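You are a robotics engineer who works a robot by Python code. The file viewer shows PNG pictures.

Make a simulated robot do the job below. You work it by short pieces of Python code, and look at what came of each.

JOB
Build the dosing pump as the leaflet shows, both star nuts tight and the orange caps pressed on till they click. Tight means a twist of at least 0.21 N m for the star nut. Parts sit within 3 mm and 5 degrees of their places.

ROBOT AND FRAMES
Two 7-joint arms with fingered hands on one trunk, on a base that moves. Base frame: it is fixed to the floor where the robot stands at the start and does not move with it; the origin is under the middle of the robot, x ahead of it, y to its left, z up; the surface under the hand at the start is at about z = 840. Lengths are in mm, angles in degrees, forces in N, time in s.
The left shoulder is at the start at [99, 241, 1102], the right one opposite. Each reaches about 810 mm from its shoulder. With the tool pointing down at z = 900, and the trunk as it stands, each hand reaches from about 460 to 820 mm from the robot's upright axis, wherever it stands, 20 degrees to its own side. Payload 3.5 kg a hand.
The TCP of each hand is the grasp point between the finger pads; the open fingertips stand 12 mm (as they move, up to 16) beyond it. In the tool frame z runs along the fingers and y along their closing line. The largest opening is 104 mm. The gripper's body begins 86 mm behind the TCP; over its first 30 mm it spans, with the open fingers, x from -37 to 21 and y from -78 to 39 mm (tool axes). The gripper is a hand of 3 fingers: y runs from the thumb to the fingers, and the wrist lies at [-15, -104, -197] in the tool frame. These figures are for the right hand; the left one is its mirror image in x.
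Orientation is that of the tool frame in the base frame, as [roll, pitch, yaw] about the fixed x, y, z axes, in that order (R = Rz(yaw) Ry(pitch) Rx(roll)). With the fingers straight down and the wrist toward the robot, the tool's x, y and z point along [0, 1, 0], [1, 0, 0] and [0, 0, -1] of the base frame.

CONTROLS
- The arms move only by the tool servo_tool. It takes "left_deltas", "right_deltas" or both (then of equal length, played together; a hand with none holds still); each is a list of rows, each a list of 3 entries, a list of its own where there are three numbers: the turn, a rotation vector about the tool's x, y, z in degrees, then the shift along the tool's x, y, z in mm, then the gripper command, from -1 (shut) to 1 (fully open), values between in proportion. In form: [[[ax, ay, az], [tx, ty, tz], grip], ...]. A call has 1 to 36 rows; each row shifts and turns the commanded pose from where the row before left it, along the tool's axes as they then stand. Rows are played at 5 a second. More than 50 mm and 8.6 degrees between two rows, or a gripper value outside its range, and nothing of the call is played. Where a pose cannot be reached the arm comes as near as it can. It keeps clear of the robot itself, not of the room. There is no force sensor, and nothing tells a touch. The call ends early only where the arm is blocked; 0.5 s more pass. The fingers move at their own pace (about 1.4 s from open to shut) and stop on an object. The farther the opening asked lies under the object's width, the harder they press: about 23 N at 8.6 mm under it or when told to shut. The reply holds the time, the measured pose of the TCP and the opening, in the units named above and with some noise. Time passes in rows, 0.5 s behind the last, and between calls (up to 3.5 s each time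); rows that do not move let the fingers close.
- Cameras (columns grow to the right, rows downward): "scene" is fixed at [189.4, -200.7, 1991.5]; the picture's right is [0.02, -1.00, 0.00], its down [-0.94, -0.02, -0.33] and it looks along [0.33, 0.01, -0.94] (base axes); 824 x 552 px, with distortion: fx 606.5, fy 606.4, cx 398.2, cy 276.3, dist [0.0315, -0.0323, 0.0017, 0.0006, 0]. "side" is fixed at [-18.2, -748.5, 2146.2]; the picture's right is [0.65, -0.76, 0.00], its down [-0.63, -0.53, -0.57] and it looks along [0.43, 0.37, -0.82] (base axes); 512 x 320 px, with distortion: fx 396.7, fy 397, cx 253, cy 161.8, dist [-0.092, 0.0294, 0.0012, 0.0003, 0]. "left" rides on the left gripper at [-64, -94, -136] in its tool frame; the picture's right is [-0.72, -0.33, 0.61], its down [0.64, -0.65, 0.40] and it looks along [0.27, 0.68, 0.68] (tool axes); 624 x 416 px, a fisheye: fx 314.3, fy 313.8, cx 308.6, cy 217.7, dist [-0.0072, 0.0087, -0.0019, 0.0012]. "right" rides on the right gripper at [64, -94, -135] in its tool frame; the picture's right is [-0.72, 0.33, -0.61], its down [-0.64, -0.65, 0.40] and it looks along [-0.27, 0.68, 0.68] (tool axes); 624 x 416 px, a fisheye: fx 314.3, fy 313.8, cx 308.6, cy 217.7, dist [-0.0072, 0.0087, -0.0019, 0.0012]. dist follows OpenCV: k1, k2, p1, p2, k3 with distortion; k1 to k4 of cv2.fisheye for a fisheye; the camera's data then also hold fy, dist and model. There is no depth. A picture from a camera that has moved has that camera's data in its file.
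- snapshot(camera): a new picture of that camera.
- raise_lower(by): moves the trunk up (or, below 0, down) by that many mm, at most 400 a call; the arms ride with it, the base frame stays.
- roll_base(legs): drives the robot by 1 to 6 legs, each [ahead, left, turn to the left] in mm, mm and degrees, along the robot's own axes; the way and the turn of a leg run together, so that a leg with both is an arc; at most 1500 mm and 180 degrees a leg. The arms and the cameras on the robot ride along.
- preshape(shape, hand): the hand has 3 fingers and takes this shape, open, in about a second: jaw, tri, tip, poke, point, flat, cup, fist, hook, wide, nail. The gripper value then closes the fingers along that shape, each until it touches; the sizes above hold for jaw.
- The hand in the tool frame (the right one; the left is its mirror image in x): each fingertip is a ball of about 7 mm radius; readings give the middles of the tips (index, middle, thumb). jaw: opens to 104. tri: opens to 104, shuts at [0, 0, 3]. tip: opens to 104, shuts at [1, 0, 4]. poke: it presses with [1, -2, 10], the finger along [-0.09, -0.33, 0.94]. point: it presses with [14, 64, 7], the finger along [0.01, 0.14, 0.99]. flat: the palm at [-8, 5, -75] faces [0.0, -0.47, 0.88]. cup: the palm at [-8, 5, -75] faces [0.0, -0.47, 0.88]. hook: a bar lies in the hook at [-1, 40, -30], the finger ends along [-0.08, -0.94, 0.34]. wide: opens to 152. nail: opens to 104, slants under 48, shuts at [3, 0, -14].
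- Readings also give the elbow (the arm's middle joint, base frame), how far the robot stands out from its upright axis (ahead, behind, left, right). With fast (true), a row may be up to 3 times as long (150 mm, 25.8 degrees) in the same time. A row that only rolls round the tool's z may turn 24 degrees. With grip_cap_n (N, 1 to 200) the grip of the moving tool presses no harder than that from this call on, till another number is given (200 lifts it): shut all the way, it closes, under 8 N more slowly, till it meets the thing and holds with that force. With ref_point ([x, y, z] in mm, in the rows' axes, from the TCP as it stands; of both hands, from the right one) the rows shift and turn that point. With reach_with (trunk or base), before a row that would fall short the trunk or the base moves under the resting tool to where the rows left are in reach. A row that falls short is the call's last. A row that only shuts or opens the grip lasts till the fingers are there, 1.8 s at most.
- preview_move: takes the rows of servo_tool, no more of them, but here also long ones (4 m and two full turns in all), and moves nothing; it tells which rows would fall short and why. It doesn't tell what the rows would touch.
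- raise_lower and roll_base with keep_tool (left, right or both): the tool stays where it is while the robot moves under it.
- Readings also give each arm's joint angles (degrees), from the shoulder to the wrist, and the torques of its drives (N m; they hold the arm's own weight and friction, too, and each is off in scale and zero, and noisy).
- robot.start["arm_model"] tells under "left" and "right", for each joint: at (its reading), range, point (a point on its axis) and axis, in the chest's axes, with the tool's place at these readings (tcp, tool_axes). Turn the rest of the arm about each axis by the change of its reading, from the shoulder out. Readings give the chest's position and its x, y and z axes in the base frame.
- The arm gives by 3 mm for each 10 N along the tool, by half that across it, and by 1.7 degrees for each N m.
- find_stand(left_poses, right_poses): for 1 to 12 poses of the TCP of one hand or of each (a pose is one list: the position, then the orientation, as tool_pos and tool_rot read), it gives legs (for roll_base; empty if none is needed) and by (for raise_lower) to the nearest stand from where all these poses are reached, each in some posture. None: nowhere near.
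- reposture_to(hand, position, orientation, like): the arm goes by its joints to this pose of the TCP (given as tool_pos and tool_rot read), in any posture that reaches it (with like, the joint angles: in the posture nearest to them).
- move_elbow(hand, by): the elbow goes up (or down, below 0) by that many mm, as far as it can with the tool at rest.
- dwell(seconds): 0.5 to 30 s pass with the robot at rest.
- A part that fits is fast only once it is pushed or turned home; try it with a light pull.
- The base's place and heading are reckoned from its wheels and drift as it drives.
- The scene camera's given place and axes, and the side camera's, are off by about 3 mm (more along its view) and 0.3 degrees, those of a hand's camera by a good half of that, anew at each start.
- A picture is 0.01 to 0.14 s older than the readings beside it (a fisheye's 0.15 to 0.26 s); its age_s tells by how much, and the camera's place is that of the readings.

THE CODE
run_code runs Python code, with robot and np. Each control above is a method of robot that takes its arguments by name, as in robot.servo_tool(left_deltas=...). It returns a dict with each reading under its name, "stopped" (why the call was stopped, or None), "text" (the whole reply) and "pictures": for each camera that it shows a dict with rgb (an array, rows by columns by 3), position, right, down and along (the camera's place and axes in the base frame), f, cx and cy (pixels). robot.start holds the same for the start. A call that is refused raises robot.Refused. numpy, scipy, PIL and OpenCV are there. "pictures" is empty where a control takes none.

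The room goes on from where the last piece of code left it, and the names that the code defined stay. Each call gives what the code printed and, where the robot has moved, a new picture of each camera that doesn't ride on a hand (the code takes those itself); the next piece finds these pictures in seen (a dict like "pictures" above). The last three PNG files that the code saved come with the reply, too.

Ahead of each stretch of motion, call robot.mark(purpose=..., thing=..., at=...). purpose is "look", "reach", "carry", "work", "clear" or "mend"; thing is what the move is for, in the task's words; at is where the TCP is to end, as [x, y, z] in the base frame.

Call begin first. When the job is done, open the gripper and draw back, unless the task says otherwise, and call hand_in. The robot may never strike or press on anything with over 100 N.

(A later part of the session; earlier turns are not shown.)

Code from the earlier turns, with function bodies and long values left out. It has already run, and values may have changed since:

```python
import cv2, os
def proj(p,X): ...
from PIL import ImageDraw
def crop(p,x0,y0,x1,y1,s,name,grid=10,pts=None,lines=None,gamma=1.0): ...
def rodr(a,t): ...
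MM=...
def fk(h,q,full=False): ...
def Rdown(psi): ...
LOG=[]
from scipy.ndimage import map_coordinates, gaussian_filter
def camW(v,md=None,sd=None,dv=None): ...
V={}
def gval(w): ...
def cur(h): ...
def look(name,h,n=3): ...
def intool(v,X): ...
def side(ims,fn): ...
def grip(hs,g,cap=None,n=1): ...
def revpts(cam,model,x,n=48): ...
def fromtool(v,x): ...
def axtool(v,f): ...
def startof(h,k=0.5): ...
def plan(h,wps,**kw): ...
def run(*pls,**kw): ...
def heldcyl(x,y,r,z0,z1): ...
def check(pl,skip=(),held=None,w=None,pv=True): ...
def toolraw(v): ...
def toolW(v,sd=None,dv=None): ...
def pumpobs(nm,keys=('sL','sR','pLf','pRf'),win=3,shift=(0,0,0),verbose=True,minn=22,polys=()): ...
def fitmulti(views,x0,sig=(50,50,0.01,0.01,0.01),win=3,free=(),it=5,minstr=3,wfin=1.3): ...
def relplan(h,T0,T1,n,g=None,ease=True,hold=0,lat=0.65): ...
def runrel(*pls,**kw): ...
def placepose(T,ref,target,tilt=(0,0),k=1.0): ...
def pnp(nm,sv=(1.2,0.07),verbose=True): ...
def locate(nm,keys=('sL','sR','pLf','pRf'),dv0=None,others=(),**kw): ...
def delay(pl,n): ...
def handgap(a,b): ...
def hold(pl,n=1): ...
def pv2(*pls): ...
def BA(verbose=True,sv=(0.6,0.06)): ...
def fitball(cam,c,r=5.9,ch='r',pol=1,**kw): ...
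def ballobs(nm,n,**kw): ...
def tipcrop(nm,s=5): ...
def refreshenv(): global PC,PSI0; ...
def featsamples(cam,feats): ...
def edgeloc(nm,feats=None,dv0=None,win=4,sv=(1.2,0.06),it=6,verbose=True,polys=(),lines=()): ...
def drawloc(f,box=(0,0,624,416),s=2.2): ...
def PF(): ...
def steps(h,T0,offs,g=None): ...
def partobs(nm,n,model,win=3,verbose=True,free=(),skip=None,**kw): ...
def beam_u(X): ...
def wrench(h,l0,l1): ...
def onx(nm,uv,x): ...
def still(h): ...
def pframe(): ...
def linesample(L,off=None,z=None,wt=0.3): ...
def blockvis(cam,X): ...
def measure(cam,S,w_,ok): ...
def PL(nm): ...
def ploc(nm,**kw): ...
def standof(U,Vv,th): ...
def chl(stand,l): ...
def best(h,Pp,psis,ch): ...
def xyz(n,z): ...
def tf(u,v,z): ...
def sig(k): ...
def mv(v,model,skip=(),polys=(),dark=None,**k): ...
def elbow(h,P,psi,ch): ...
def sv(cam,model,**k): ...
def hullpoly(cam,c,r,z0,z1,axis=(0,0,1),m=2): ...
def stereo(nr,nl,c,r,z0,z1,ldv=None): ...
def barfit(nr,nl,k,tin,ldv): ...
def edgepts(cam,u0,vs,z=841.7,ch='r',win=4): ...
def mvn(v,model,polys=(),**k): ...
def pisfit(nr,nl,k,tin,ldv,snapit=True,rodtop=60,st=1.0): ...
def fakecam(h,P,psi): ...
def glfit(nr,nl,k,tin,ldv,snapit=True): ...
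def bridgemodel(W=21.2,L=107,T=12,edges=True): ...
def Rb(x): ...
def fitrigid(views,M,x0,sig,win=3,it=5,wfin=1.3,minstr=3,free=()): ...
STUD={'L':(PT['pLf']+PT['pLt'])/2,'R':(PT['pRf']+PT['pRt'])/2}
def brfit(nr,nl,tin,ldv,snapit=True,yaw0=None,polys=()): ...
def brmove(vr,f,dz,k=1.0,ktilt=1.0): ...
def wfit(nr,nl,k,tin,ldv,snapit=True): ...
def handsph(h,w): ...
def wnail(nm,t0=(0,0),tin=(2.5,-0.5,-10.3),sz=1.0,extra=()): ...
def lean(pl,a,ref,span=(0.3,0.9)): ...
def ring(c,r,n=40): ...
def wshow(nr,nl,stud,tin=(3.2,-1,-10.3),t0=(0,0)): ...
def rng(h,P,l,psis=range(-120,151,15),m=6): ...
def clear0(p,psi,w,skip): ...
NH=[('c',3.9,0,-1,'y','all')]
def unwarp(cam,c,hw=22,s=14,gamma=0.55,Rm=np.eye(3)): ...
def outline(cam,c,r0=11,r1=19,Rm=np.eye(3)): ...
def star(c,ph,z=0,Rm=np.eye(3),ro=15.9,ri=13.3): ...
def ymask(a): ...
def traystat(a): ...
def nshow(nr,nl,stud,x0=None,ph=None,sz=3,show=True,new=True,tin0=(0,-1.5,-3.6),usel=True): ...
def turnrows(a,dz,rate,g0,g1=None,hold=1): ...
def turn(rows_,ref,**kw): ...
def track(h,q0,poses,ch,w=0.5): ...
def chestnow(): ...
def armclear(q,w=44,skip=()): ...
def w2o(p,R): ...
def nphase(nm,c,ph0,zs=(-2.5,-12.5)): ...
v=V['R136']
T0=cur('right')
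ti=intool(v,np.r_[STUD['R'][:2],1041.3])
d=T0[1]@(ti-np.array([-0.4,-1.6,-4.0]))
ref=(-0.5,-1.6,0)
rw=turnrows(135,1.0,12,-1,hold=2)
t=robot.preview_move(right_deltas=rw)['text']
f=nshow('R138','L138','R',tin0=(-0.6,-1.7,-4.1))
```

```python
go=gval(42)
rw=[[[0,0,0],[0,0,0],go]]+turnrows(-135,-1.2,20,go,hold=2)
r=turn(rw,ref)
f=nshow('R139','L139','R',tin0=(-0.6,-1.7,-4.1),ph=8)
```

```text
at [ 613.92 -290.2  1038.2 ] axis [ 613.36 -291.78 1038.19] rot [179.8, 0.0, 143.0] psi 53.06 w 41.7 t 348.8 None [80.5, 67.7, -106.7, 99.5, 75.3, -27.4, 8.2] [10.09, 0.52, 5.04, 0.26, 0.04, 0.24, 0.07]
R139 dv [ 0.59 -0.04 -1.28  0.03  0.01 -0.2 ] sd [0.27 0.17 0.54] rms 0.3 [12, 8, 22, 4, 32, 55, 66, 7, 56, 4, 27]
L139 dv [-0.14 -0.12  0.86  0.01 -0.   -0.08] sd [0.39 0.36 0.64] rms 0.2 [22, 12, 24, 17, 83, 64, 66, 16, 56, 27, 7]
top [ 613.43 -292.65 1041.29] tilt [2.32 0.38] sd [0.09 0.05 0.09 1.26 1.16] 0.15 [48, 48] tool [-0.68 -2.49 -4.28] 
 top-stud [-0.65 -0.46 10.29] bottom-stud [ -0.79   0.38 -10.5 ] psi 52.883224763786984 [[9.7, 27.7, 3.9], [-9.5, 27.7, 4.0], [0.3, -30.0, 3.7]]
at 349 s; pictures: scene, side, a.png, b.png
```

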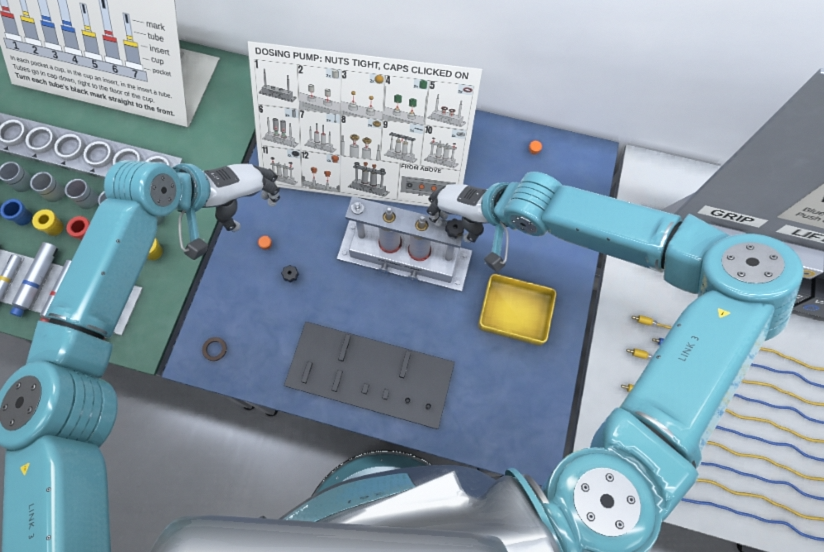

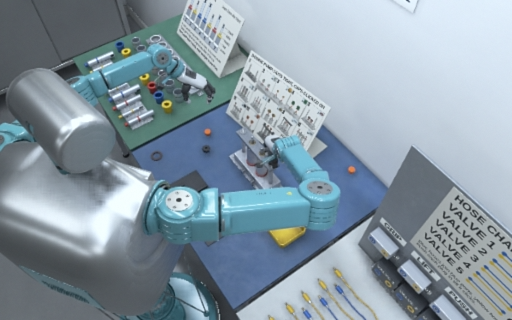

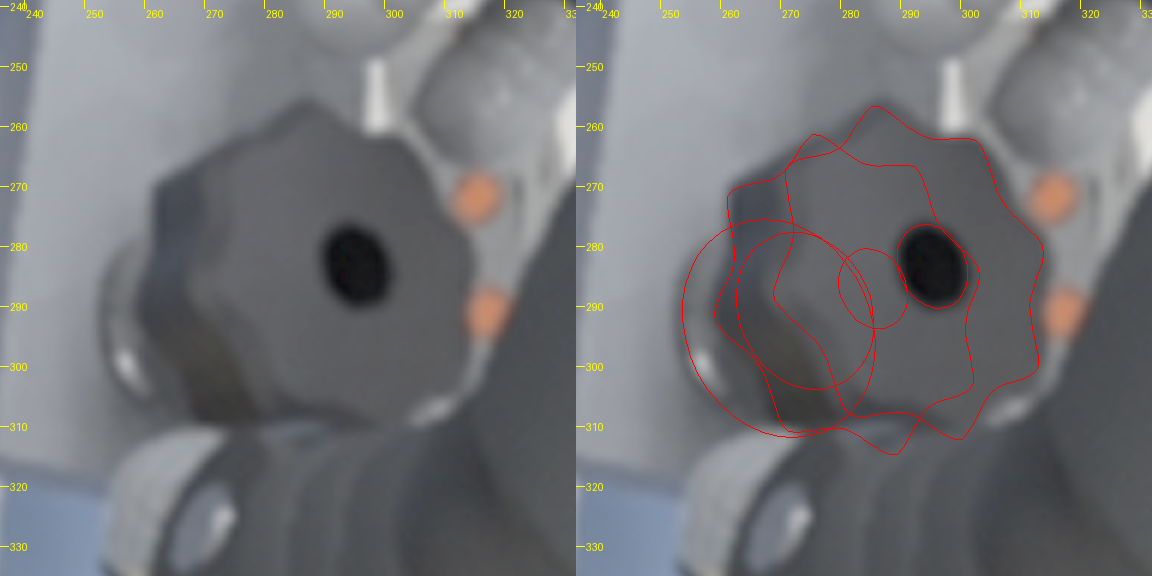

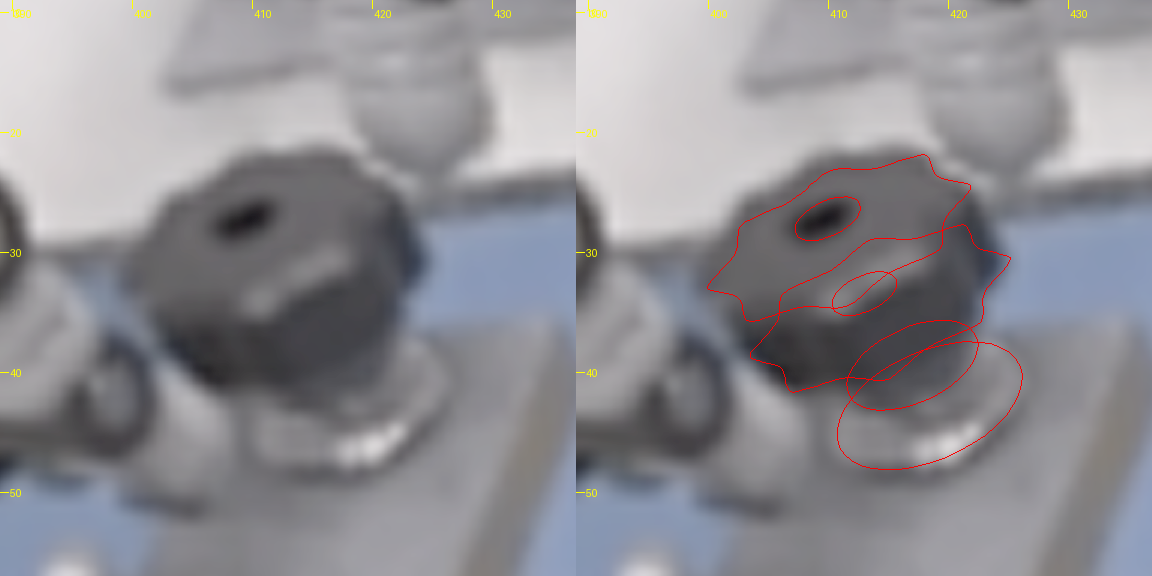

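```python
def cycle(feed=0.47,pre=1.2,a=135,fix=(0,0,0),endhold=2,rate=15):
    rw=[[[0,0,0],[0,0,0],-1.0]]+turnrows(a,feed,rate,-1,hold=1); rw[1][1][2]+=pre
    back=turnrows(-a,-pre,20,go,hold=endhold); n=len(back)-endhold
    for k in range(n-3,n):
        for j in range(3): back[k][1][j]+=fix[j]/3
    return rw+[[[0,0,0],[0,0,0],go]]+back
rw=cycle(fix=(0,-0.4,0))
t=robot.preview_move(right_deltas=rw)['text']; print(len(rw),t[:100]); assert t.startswith('every')
r=turn(rw,ref)
f=nshow('R140','L140','R',tin0=(-0.6,-1.7,-4.1),ph=8)
```

```text
23 every row is in reach
right fingertips at the last pose, as now bent (base frame): [[624.0, -263.0, 
at [ 613.82 -289.7  1036.3 ] axis [ 613.26 -291.28 1036.29] rot [179.5, 0.0, 143.0] psi 53.06 w 40.7 t 355.5 None [82.6, 67.0, -110.1, 99.0, 75.1, -25.7, 9.2] [10.03, 0.65, 4.81, 0.21, 0.08, 0.32, -0.03]
R140 dv [-0.03 -0.6  -1.07  0.02  0.01 -0.2 ] sd [0.26 0.17 0.51] rms 0.3 [12, 8, 21, 3, 34, 56, 66, 7, 56, 4, 27]
L140 dv [-0.26 -0.33  0.88  0.02 -0.01 -0.09] sd [0.4  0.37 0.66] rms 0.2 [21, 12, 24, 14, 84, 62, 66, 16, 56, 27, 7]
top [ 613.77 -292.8  1040.19] tilt [ 2.23 -0.88] sd [0.09 0.06 0.1  1.35 1.11] 0.15 [48, 48] tool [-0.72 -2.23 -4.68] 
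 top-stud [-0.31 -0.62  9.19] bottom-stud [  0.01   0.19 -11.59] psi 52.84339394541023 [[7.6, 28.0, 3.6], [-8.5, 28.5, 4.0], [0.3, -30.0, 3.7]]
at 356 s; pictures: scene, side, a.png, b.png
```

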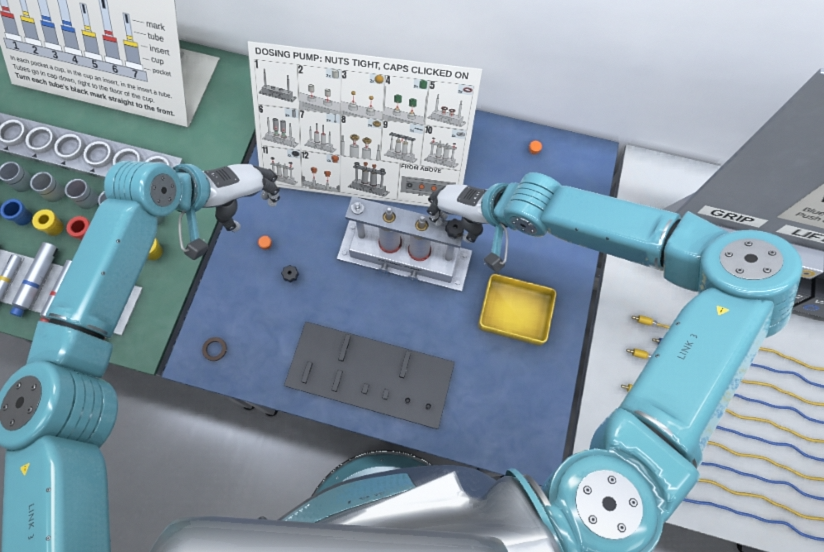

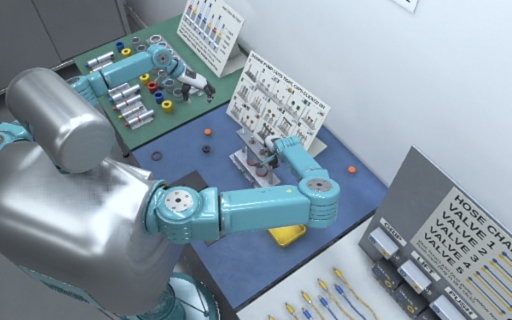

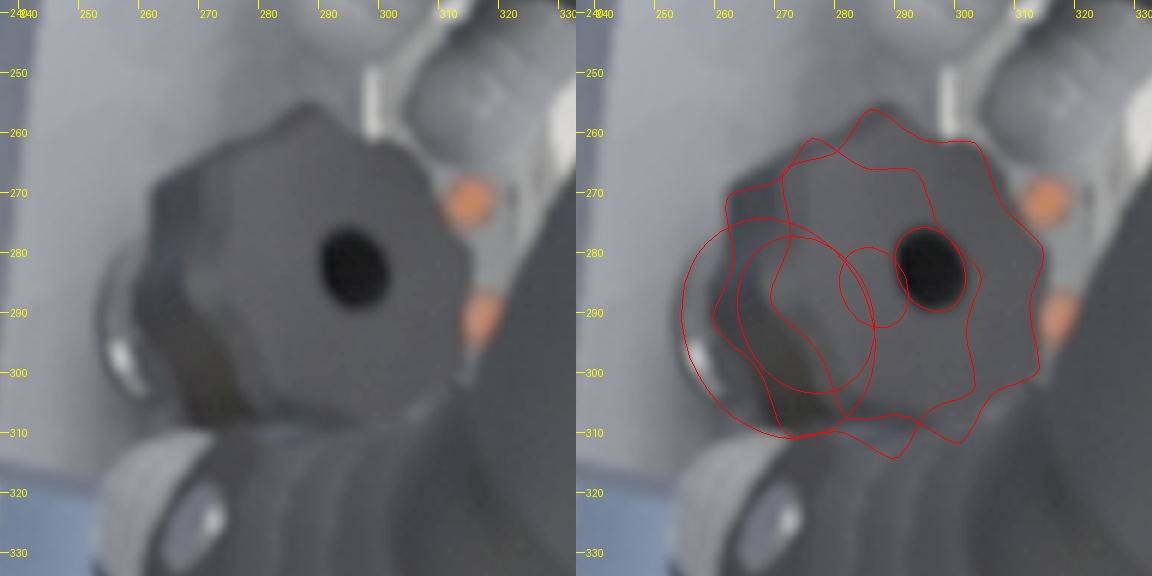

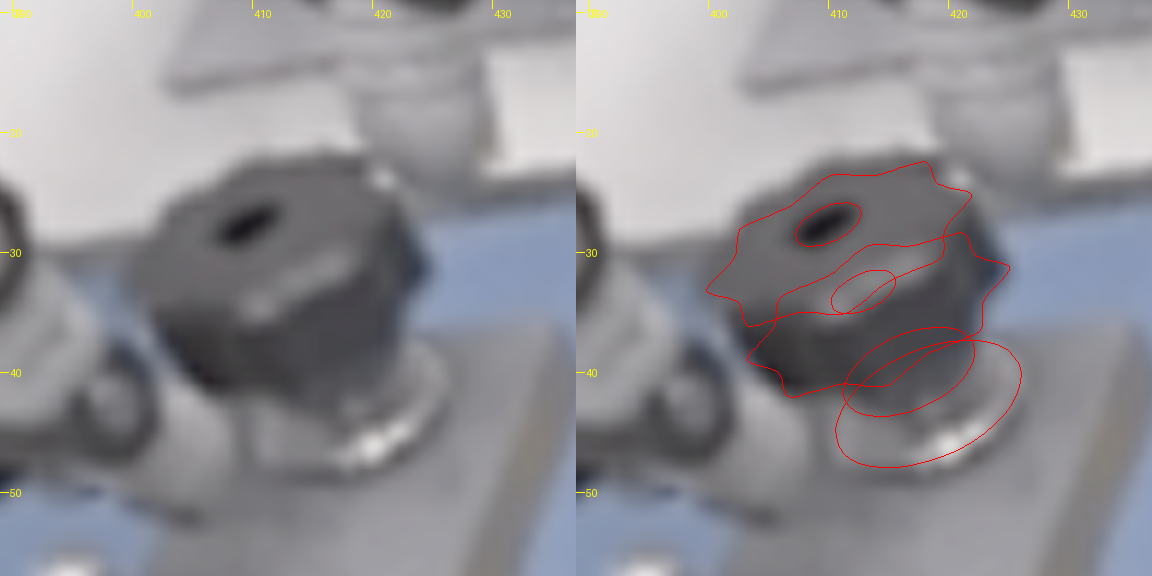

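```python
HZ=[1041.6,1041.29,1040.19]
for k in range(2):
    ti=intool(V['R%d'%(140+k)],f['x'][:3]); e=ti-np.array([-0.5,-1.8,-4.0])
    fix=np.clip(0.6*e,-0.8,0.8); print('fix',fix)
    rw=cycle(feed=1.1,fix=tuple(float(x) for x in fix))
    # level the tool a little on the way back
    Rt=cur('right')[1]; lv=np.degrees(np.cross([0,0,1],Rt.T@np.array([0,0,-1.0])))*0.6
    rw[-3][0][0]+=float(lv[0]); rw[-3][0][1]+=float(lv[1])
    if abs(rw[-3][0][2])>8.5: 
        rw[-3][0][0]=0; rw[-3][0][1]=0; rw[-2][0][0]=float(lv[0]); rw[-2][0][1]=float(lv[1])
    t=robot.preview_move(right_deltas=rw)['text']; assert t.startswith('every'),t
    r=turn(rw,ref)
    f=nshow('R%d'%(141+k),'L%d'%(141+k),'R',tin0=(-0.6,-1.7,-4.1),ph=6); HZ.append(f['x'][2])
    if HZ[-2]-HZ[-1]<0.4: break
print(HZ)
```

```text
fix [-0.13 -0.26 -0.41]
at [ 613.32 -290.1  1036.3 ] axis [ 612.76 -291.68 1036.31] rot [-179.6, 0.0, 143.0] psi 53.06 w 42.0 t 362.4 None [88.0, 66.3, -116.1, 99.3, 76.6, -25.0, 9.9] [10.46, -0.15, 4.33, -0.06, 0.05, 0.25, -0.05]
R141 dv [ 0.18 -0.27 -0.53  0.01 -0.03 -0.11] sd [0.23 0.18 0.45] rms 0.2 [12, 8, 21, 5, 37, 62, 66, 7, 56, 4, 27]
L141 dv [-0.14 -0.31  0.73  0.03 -0.01 -0.08] sd [0.41 0.4  0.73] rms 0.2 [21, 12, 24, 18, 83, 63, 66, 16, 56, 27, 7]
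top [ 614.7  -292.5  1040.13] tilt [ 2.52 -1.04] sd [0.08 0.05 0.08 1.19 1.09] 0.1 [48, 48] tool [-1.39 -1.5  -4.14] 
 top-stud [ 0.62 -0.32  9.13] bottom-stud [  1.     0.59 -11.65] psi 52.92314067729327 [[9.4, 28.0, 4.4], [-7.9, 27.7, 3.5], [0.3, -30.0, 3.7]]
[1041.6, 1041.29, 1040.19, np.float64(1040.1309562516863)]
at 362 s; pictures: scene, side, a.png, b.png
```

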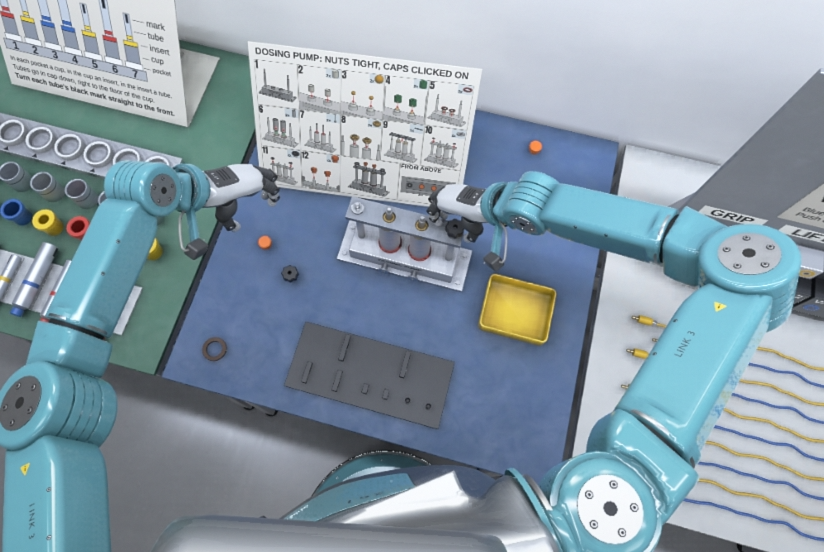

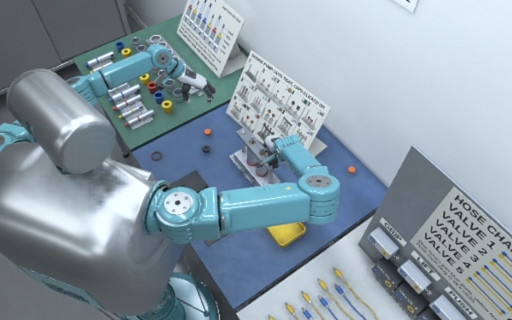

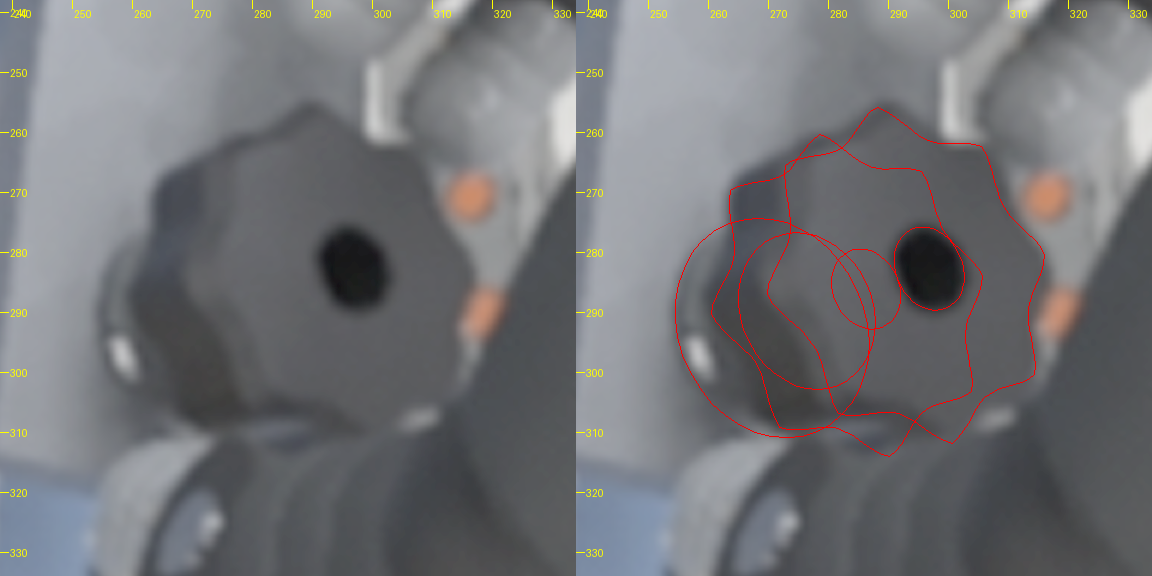

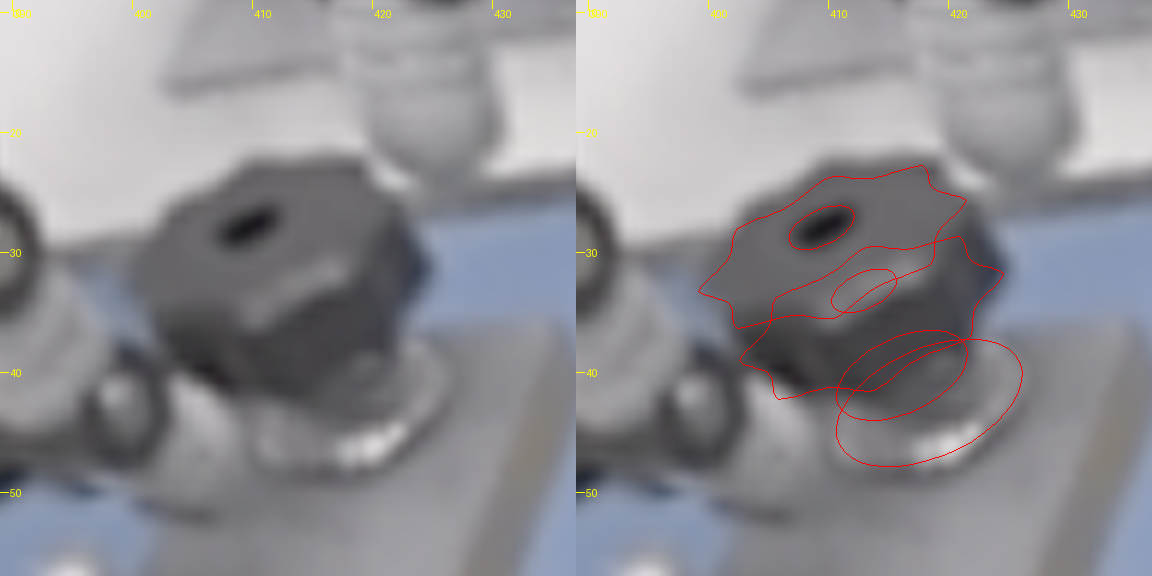

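```python
def centroid(img,u0,hw=4):
    g=img.astype(float).mean(2); u=np.array(u0,float)
    for _ in range(6):
        s=np.arange(-hw,hw+0.01,0.25); X,Y=np.meshgrid(s,s); I=map_coordinates(g,[Y+u[1],X+u[0]],order=3)
        msk=(X**2+Y**2<hw**2); bg=np.percentile(I[msk],75); w=np.clip(bg-I-0.15*(bg-I[msk].min()),0,None)*msk
        u=u+np.array([(w*X).sum(),(w*Y).sum()])/w.sum()
    return u
def shiftto(a,b,box,mask=None):
    x0,y0,x1,y1=box; A=a[y0:y1,x0:x1].astype(np.float32).mean(2); B=b[y0:y1,x0:x1].astype(np.float32).mean(2)
    Wm=np.eye(2,3,dtype=np.float32); _,Wm=cv2.findTransformECC(A,B,Wm,cv2.MOTION_TRANSLATION,(3,100,1e-6),mask,1); return Wm[:,2]
def nutz(nm,refnm,stud,box):
    cam=camW(V[nm]); c0=camW(V[refnm]); S=np.r_[STUD[stud][:2],1040]
    u=centroid(cam['rgb'],proj(cam,S[None])[0]); sh=shiftto(c0['rgb'],cam['rgb'],box); u=u-sh
    J=(proj(c0,(S+[0,0,1])[None])-proj(c0,S[None]))[0]; e=u-proj(c0,S[None])[0]
    return 1040+e@J/(J@J), np.cross(J/np.linalg.norm(J),e),sh
for nm in ('L134','L135','L136','L137','L139','L140','L141'):
    print(nm,nutz(nm,'L137','R',(412,50,440,90)),nutz(nm,'L137','R',(424,34,442,60))[0])
```

```text
L134 (np.float64(1041.9720360247543), array(0.), array([-0.28,  0.08], dtype=float32)) 1042.165911426462
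L135 (np.float64(1042.0123923108724), array(-0.08), array([-0.01, -0.02], dtype=float32)) 1042.027652924644
L136 (np.float64(1041.9410097084697), array(-0.04), array([0.48, 0.07], dtype=float32)) 1042.7181519419496
L137 (np.float64(1042.106493700572), array(-0.), array([ 0., -0.], dtype=float32)) 1042.1064937119315
L139 (np.float64(1041.6704404382347), array(-0.13), array([ 0.04, -0.08], dtype=float32)) 1041.6969588444217
L140 (np.float64(1041.209373233223), array(0.02), array([-0.05,  0.12], dtype=float32)) 1041.4202353373464
L141 (np.float64(1040.8405225316853), array(-0.07), array([ 0.03, -0.02], dtype=float32)) 1040.903580032699
at 362 s; pictures: none, as the robot has not moved
```

```python
def quickfit(nr,stud,z):
    v=V[nr]; f=fitmulti([mvn(v,NH,minstr=2)],np.r_[fromtool(v,(-0.5,-1.8,-4.2))[:2],z,0,0],sig=(6,6,0.01,0.01,0.01),win=4); return f
HZ=[1042.03,1041.67,1041.21,1040.84]; NV=[141]
def stroke(stud,refnm,box,off=-0.5,cap=8,rate=18,feed=0.43,pre=0.6):
    n=NV[-1]; v=V['R%d'%n]; ti=intool(v,np.r_[STUD[stud][:2],HZ[-1]+off]); e=ti-np.array([-0.4,-1.8,-4.0])
    fix=np.clip(0.5*e,-0.6,0.6)
    rw=cycle(feed=feed,pre=pre,fix=tuple(float(x) for x in fix),rate=rate)
    t=robot.preview_move(right_deltas=rw)['text']; assert t.startswith('every'),t
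    r=turn(rw,ref,grip_cap_n=cap); n+=1; NV.append(n)
    look('R%d'%n,'right'); look('L%d'%n,'left'); ploc('R%d'%n)
    V['L%d'%n].update({k:V[refnm][k] for k in ('dv',)})
    z,lat,sh=nutz('L%d'%n,refnm,stud,box); HZ.append(round(float(z),2)); print('tool',ti,'height',HZ[-1],'step',round(HZ[-2]-HZ[-1],2),lat,sh)
    return r['stopped'] is None and HZ[-2]-HZ[-1]>0.2
for k in range(3):
    if not stroke('R','L137',(412,50,440,90)): break
f=nshow('R%d'%NV[-1],'L%d'%NV[-1],'R',tin0=(-0.6,-1.7,-4.1),ph=4,new=False)
```

```text
at [ 613.42 -289.7  1034.4 ] axis [ 612.85 -291.28 1034.41] rot [-179.7, 0.0, 142.6] psi 52.66 w 41.8 t 368.4 None [88.7, 65.9, -117.7, 99.1, 75.8, -24.1, 11.2] [10.02, -0.64, 4.87, 0.21, -0.01, 0.23, 0.08]
R142 dv [ 0.26 -0.1  -0.85 -0.   -0.01 -0.06] sd [0.22 0.18 0.45] rms 0.15 [12, 8, 23, 4, 35, 57, 66, 7, 56, 4, 27]
tool [-0.7  -1.62 -4.35] height 1040.29 step 0.55 -0.06588618964189454 [0.01 0.03]
at [ 612.12 -290.1  1034.  ] axis [ 611.56 -291.68 1034.02] rot [-179.4, 0.1, 143.0] psi 53.06 w 42.3 t 374.8 None [90.8, 65.4, -120.5, 99.0, 76.4, -23.2, 11.3] [9.63, -0.95, 4.87, 0.01, -0.06, 0.27, 0.09]
R143 dv [ 1.27  0.77  0.62  0.07 -0.01 -0.18] sd [0.26 0.19 0.71] rms 0.25 [12, 8, 24, 6, 35, 59, 66, 7, 56, 4, 27]
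tool [-1.39 -1.39 -4.8 ] height 1039.92 step 0.37 -0.12459344792157548 [ 0.02 -0.05]
at [ 612.32 -290.4  1033.8 ] axis [ 611.75 -291.98 1033.81] rot [-179.7, 0.1, 142.8] psi 52.86 w 42.3 t 380.8 None [91.1, 64.9, -122.0, 98.6, 75.5, -21.9, 12.4] [10.16, 0.09, 4.8, -0.01, -0.06, 0.26, 0.08]
R144 dv [ 1.01 -0.73 -1.22 -0.02 -0.   -0.11] sd [0.22 0.17 0.44] rms 0.15 [12, 8, 21, 4, 36, 58, 66, 7, 56, 4, 27]
tool [-0.79 -1.85 -3.68] height 1039.51 step 0.41 0.05144520325296917 [ 0.05 -0.07]
R144 dv [ 1.01 -0.73 -1.22 -0.02 -0.   -0.11] sd [0.22 0.17 0.44] rms 0.15 [12, 8, 21, 4, 36, 58, 66, 7, 56, 4, 27]
L144 dv [-0.08 -0.07  0.71  0.02 -0.   -0.08] sd [0.41 0.38 0.68] rms 0.2 [19, 12, 24, 15, 87, 66, 66, 16, 56, 27, 7]
top [ 613.6  -292.87 1038.5 ] tilt [0.3  6.02] sd [0.11 0.05 0.1  1.35 1.43] 0.15 [45, 48] tool [-0.21 -1.14 -5.32] 
 top-stud [-0.48 -0.68  7.5 ] bottom-stud [ -2.66  -0.58 -13.18] psi 52.7730385281213 [[9.4, 28.0, 4.4], [-8.4, 27.7, 3.3], [-0.1, -29.9, 3.5]]
at 381 s; pictures: scene, side, a.png, b.png
```

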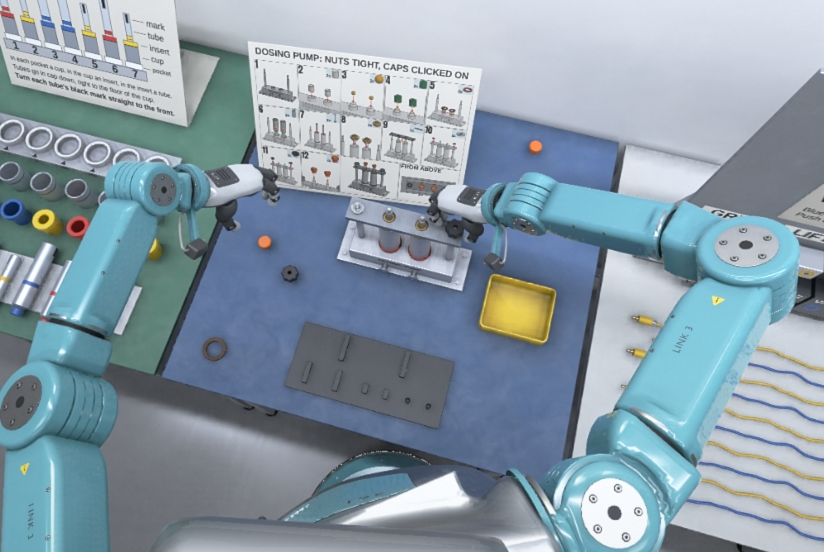

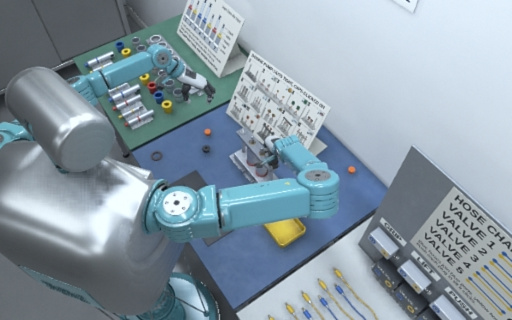

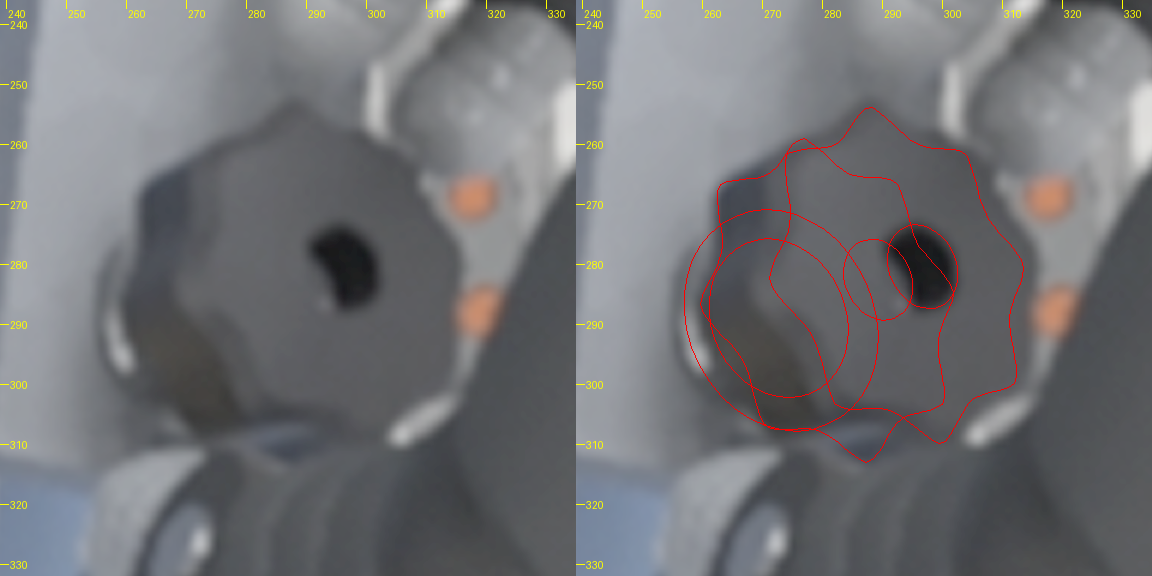

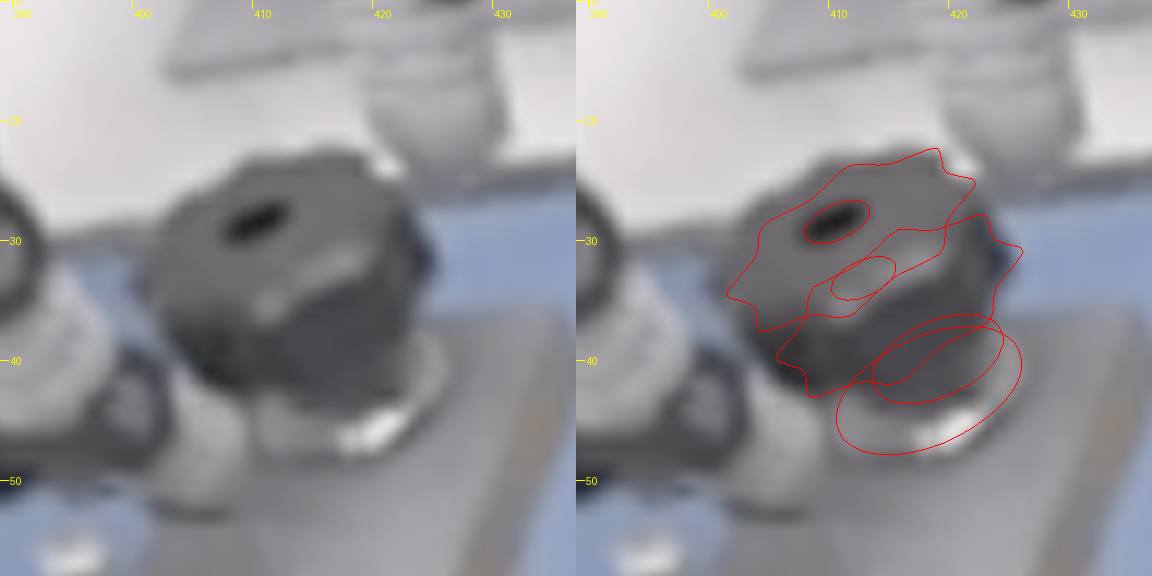

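```python
for k in range(3):
    if not stroke('R','L137',(412,50,440,90),rate=20): break
f=nshow('R%d'%NV[-1],'L%d'%NV[-1],'R',tin0=(-0.6,-1.7,-4.1),ph=4,new=False); print(HZ)
```

```text
at [ 615.52 -291.6  1034.9 ] axis [ 614.96 -293.18 1034.91] rot [-179.7, 0.1, 142.9] psi 52.96 w 40.8 t 386.9 None [93.5, 64.8, -124.0, 98.9, 77.2, -21.8, 11.6] [10.05, -1.13, 4.64, -0.04, 0.12, 0.24, -0.01]
R145 dv [-0.16 -0.51 -0.84  0.03  0.   -0.2 ] sd [0.25 0.17 0.5 ] rms 0.25 [12, 8, 22, 4, 35, 57, 66, 7, 56, 4, 27]
tool [-0.18 -0.31 -5.84] height 1039.15 step 0.36 0.0453562492215937 [-0.1  -0.03]
at [ 613.42 -290.7  1034.6 ] axis [ 612.86 -292.28 1034.61] rot [-179.8, 0.0, 143.1] psi 53.16 w 42.4 t 392.8 None [90.6, 65.0, -121.0, 98.5, 76.5, -22.1, 11.1] [10.57, -0.69, 4.49, -0.04, 0.07, 0.33, -0.03]
R146 dv [ 0.57 -0.2  -1.13  0.03  0.   -0.23] sd [0.29 0.17 0.59] rms 0.4 [12, 8, 23, 5, 36, 58, 66, 7, 56, 4, 27]
tool [ 0.6  -1.68 -4.04] height 1038.77 step 0.38 0.03445052621592093 [-0.27  0.29]
at [ 614.82 -289.9  1033.2 ] axis [ 614.25 -291.48 1033.21] rot [-179.7, 0.1, 142.8] psi 52.86 w 41.4 t 399.0 None [93.2, 64.6, -123.8, 98.9, 76.8, -21.7, 12.1] [9.74, -1.11, 4.86, 0.22, -0.08, 0.31, 0.05]
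R147 dv [ 0.25 -1.59 -0.42  0.03  0.   -0.17] sd [0.23 0.16 0.47] rms 0.2 [12, 8, 22, 4, 35, 57, 66, 7, 56, 4, 27]
tool [-0.57 -1.56 -4.46] height 1038.08 step 0.69 0.008482202022022545 [-0.06  0.18]
R147 dv [ 0.25 -1.59 -0.42  0.03  0.   -0.17] sd [0.23 0.16 0.47] rms 0.2 [12, 8, 22, 4, 35, 57, 66, 7, 56, 4, 27]
L147 dv [-0.44 -0.56  0.77  0.02 -0.01 -0.08] sd [0.41 0.38 0.68] rms 0.2 [21, 12, 24, 15, 85, 67, 66, 16, 56, 27, 7]
top [ 613.95 -292.71 1037.01] tilt [2.75 4.18] sd [0.11 0.06 0.09 1.4  1.77] 0.13 [37, 48] tool [-0.17 -1.87 -3.91] 
 top-stud [-0.12 -0.53  6.01] bottom-stud [ -1.64   0.47 -14.71] psi 52.75697781377502 [[9.0, 28.9, 4.0], [-8.0, 27.4, 3.5], [-0.3, -29.1, 2.4]]
[1042.03, 1041.67, 1041.21, 1040.84, 1040.29, 1039.92, 1039.51, 1039.15, 1038.77, 1038.08]
at 399 s; pictures: scene, side, a.png, b.png
```

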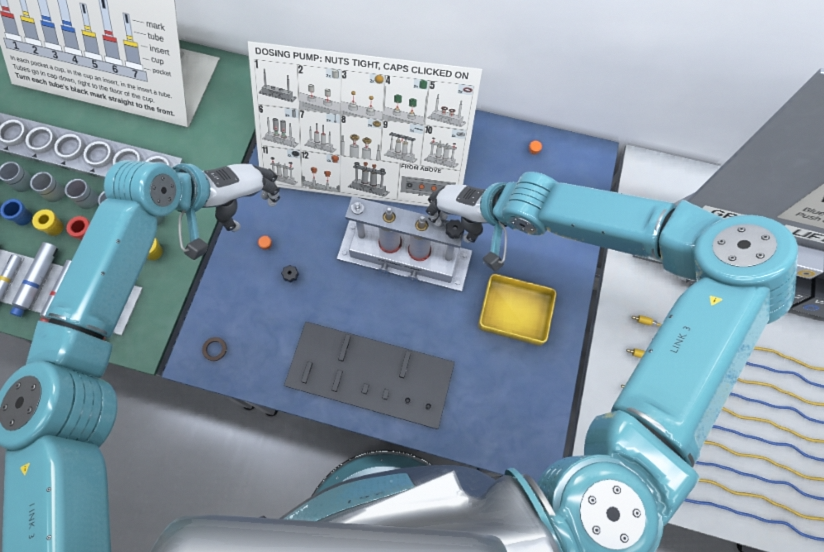

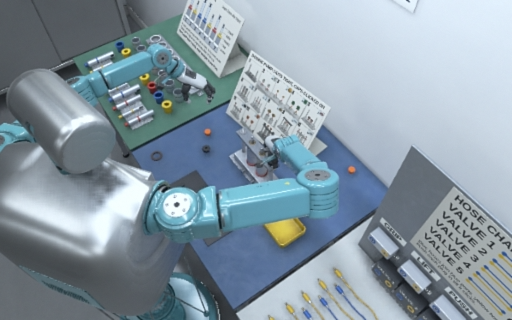

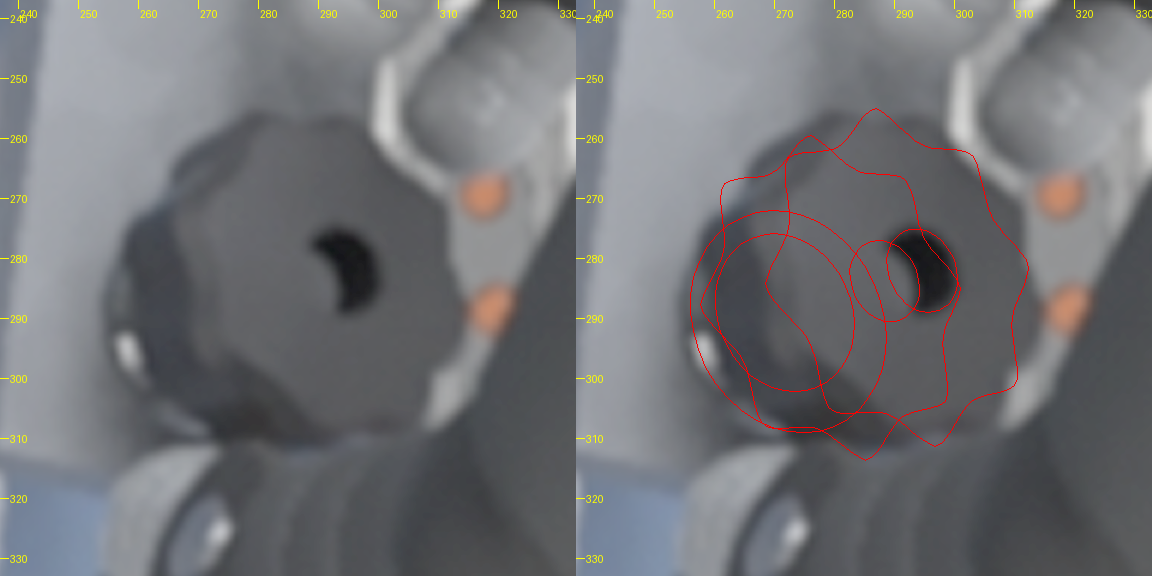

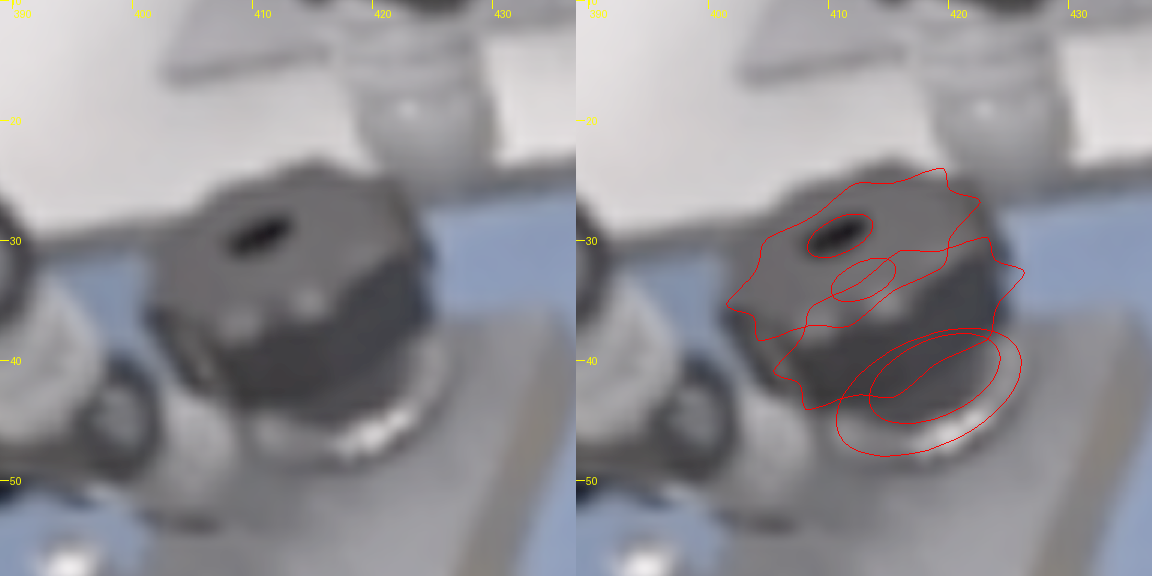

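```python
ims=[]
for n,z in zip((143,144,145,146,147),HZ[-5:]):
    v=V['R%d'%n]; cam=camW(v); c=np.r_[STUD['R'][:2],z-0.6]
    im=unwarp(cam,c-[0,0,2.5],hw=22,s=7); d=ImageDraw.Draw(im)
    for a in range(0,360,45):
        d.line([((22+14*np.cos(np.radians(a)))*7,(22-14*np.sin(np.radians(a)))*7),((22+20*np.cos(np.radians(a)))*7,(22-20*np.sin(np.radians(a)))*7)],fill=(255,0,0))
    ims.append(im)
side(ims,'a.png')
ims=[crop(camW(V['L%d'%n]),398,18,430,52,9,None,gamma=0.6) for n in (143,144,145,146,147)]
side(ims,'b.png')
```

```text
at 399 s; pictures: a.png, b.png
```

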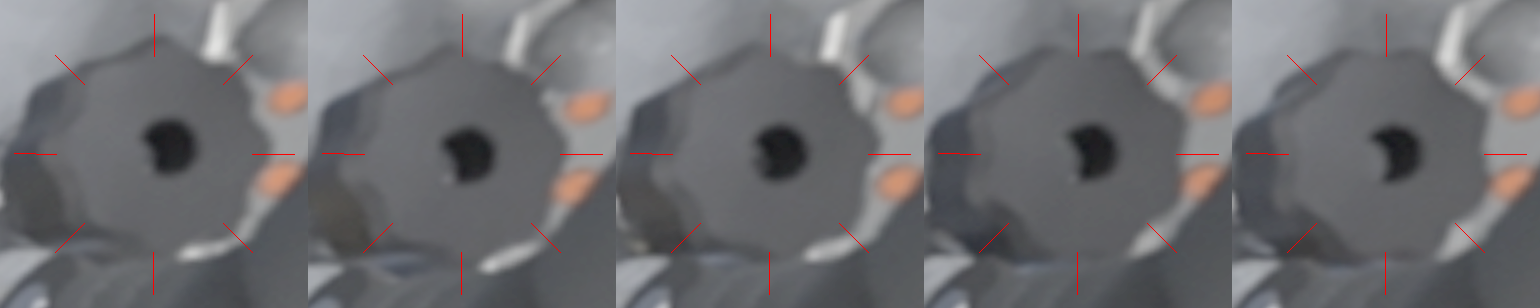

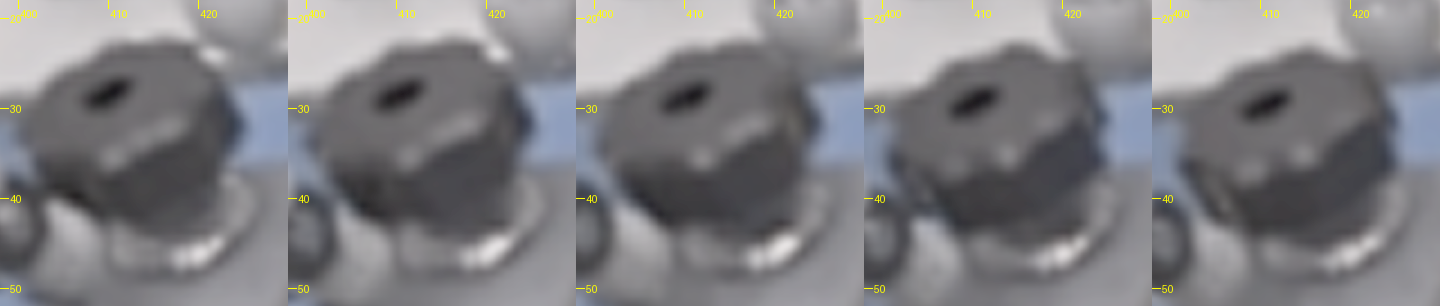

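```python
def links(h,q):
    m=MM[h]; R=np.eye(3); Rs=[];axs=[]
    for i in range(7):
        axs.append(R@m['ax'][i]); R=R@rodr(m['ax'][i],np.radians(q[i]-m['at'][i])); Rs.append(R)
    return Rs,axs
def greg(h,l):
    Rs,axs=links(h,l[h+'_joint angles']); g=np.array(l['chest axes'])@np.array([0,0,-1.0])
    return [np.concatenate([np.cross(g,axs[i])@Rs[j] for j in range(i,7)]+[[1]]) for i in range(7)]
LL=[l for l in LOG if 'right_joint torques' in l and 'chest axes' in l]; print(len(LL),len(LOG))
A=[greg('right',l) for l in LL]; Y=np.array([l['right_joint torques'] for l in LL]); GP=[];RES=[]
for i in range(7):
    Ai=np.array([a[i] for a in A]); w=np.ones(len(Ai))
    for it in range(20):
        th=np.linalg.solve((Ai*w[:,None]).T@Ai+1e-4*np.eye(Ai.shape[1]),(Ai*w[:,None]).T@Y[:,i]); e=Y[:,i]-Ai@th; s=1.48*np.median(np.abs(e)); w=1/(1+(e/(2*s))**2)
    GP.append(th); RES.append(e); print(i+1,round(s,3))
RES=np.array(RES).T; SG=1.48*np.median(np.abs(RES),0)
def resid(l): return np.array(l['right_joint torques'])-np.array([a@t for a,t in zip(greg('right',l),GP)])
def W6(ls,base=None,sM=(0.05,0.05,3)):
    """external wrench on the hand about the TCP, world axes"""
    ls=ls if isinstance(ls,list) else [ls]; l=ls[-1]
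    dt=np.mean([resid(x) for x in ls],0)-(0 if base is None else np.mean([resid(x) for x in base],0))
    p,R,ps,axs=fk('right',l['right_joint angles'],True); CR=np.array(l['chest axes']).T
    J=np.vstack([CR@np.cross(axs,p-ps).T/1000,CR@axs.T]); n=1/len(ls)+(0 if base is None else 1/len(base)); Wt=np.diag(1/(SG*np.sqrt(n)))
    Aa=np.vstack([Wt@J.T,np.diag(1/np.r_[50,50,50,sM])]); b=np.r_[-Wt@dt,np.zeros(6)]
    x=np.linalg.lstsq(Aa,b,rcond=None)[0]; sd=np.sqrt(np.diag(np.linalg.inv(Aa.T@Aa)))
    return np.round(x,2),np.round(sd,2)
for l in LOG[-16:]:
    print(l['time'],round(l['right_tool_rot'][2]-90),l['right_width'],*W6(l))
```

```text
173 173
1 0.318
2 0.389
3 0.247
4 0.144
5 0.062
6 0.048
7 0.049
331.8 7 21.9 [-1.89  0.08  4.41  0.03  0.02  0.07] [0.54 0.44 0.93 0.05 0.05 0.05]
333.2 7 43.4 [-0.28 -0.22  0.59  0.    0.   -0.02] [0.54 0.44 0.93 0.05 0.05 0.05]
335.0 28 43.6 [ 0.18 -0.03 -0.24 -0.01 -0.01  0.02] [0.75 0.72 1.23 0.05 0.05 0.05]
339.4 52 43.6 [ 0.59  0.81 -1.42  0.   -0.    0.05] [0.42 0.46 0.71 0.05 0.05 0.07]
341.1 53 43.6 [ 0.17  0.43 -1.06 -0.    0.    0.03] [0.46 0.49 0.79 0.05 0.05 0.07]
342.4 53 25.3 [ 0.57  0.51 -0.26 -0.02  0.01 -0.06] [0.46 0.49 0.79 0.05 0.05 0.07]
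345.6 -83 23.3 [ 3.09  0.99  4.82  0.   -0.    0.02] [0.33 0.34 0.48 0.05 0.05 0.06]
348.8 53 41.7 [-0.07 -0.15  0.03  0.03 -0.01  0.07] [0.46 0.5  0.81 0.05 0.05 0.06]
355.5 53 40.7 [-0.24 -0.31  0.33 -0.   -0.02 -0.02] [0.47 0.51 0.84 0.05 0.05 0.06]
362.4 53 42.0 [-0.38 -0.07  0.69 -0.   -0.02 -0.03] [0.48 0.51 0.86 0.05 0.05 0.06]
368.4 53 41.8 [-0.02 -0.45  0.61  0.03 -0.    0.05] [0.48 0.52 0.87 0.05 0.05 0.06]
374.8 53 42.3 [-0.82 -1.07  1.96  0.03 -0.    0.07] [0.49 0.53 0.89 0.05 0.05 0.06]
380.8 53 42.3 [-0.12  0.09  0.01  0.01  0.01  0.06] [0.5  0.54 0.91 0.05 0.05 0.06]
386.9 53 40.8 [-0.03 -0.39  0.77  0.01 -0.02  0.01] [0.5  0.54 0.91 0.05 0.05 0.06]
392.8 53 42.4 [-0.4  -0.47  0.58  0.   -0.02 -0.02] [0.5  0.53 0.9  0.05 0.05 0.06]
399.0 53 41.4 [-0.37 -1.09  1.5   0.02  0.01 -0.01] [0.5  0.54 0.91 0.05 0.05 0.06]
at 399 s; pictures: none, as the robot has not moved
```

```python
def seg45(a=45,feed=0.15,rate=15,**kw):
    r=turn(turnrows(a,feed,rate,-1,hold=1),ref,**kw); x,sd=W6(LOG[-1]); print('   wrench',x); return x
def handcrop(nms,fn='a.png'):
    side([crop(camW(V[n]),250,238,330,322,4.5,None,gamma=0.55) for n in nms],fn)
r=grip(['right'],-1,cap=10); look('S0','right'); nms=['S0']
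for k in range(3):
    x=seg45(); look('S%d'%(k+1),'right'); nms.append('S%d'%(k+1))
    if x[5]>0.17: break
handcrop(nms)
```

```text
right w 26.7 [[8.7, 17.1, 4.9], [-8.6, 18.5, 3.3], [-0.9, -25.4, 3.0]] [ 615.12 -289.5  1033.4 ] [-179.6, 0.1, 142.8] t 400.3
at [ 616.02 -290.   1033.7 ] axis [ 614.51 -290.72 1033.7 ] rot [-179.9, 0.2, 98.0] psi 8.06 w 23.8 t 401.9 None [79.4, 62.2, -106.7, 109.8, 33.5, -57.6, 86.1] [11.36, 1.78, 5.37, 0.89, -0.61, 0.07, 0.08]
   wrench [-0.04 -0.26 -1.89 -0.02  0.01  0.01]
at [ 615.82 -292.7  1034.3 ] axis [ 614.24 -292.14 1034.3 ] rot [-180.0, 0.3, 53.1] psi -36.84 w 22.6 t 403.2 None [74.4, 48.8, -98.9, 101.9, 41.3, -90.0, 121.4] [13.3, 0.47, 4.97, 0.8, -0.77, -0.2, 0.07]
   wrench [-0.59 -0.86 -1.24  0.01  0.    0.01]
at [ 614.42 -293.8  1033.9 ] axis [ 613.71 -292.28 1033.89] rot [179.6, 0.2, 7.7] psi -82.24 w 23.5 t 404.7 None [72.2, 36.1, -91.0, 79.9, 58.5, -108.2, 150.1] [14.15, 0.59, 4.6, 0.95, -0.52, -0.24, 0.05]
   wrench [-0.69 -1.32 -0.39  0.    0.01 -0.  ]
at 405 s; pictures: scene, side, a.png
```

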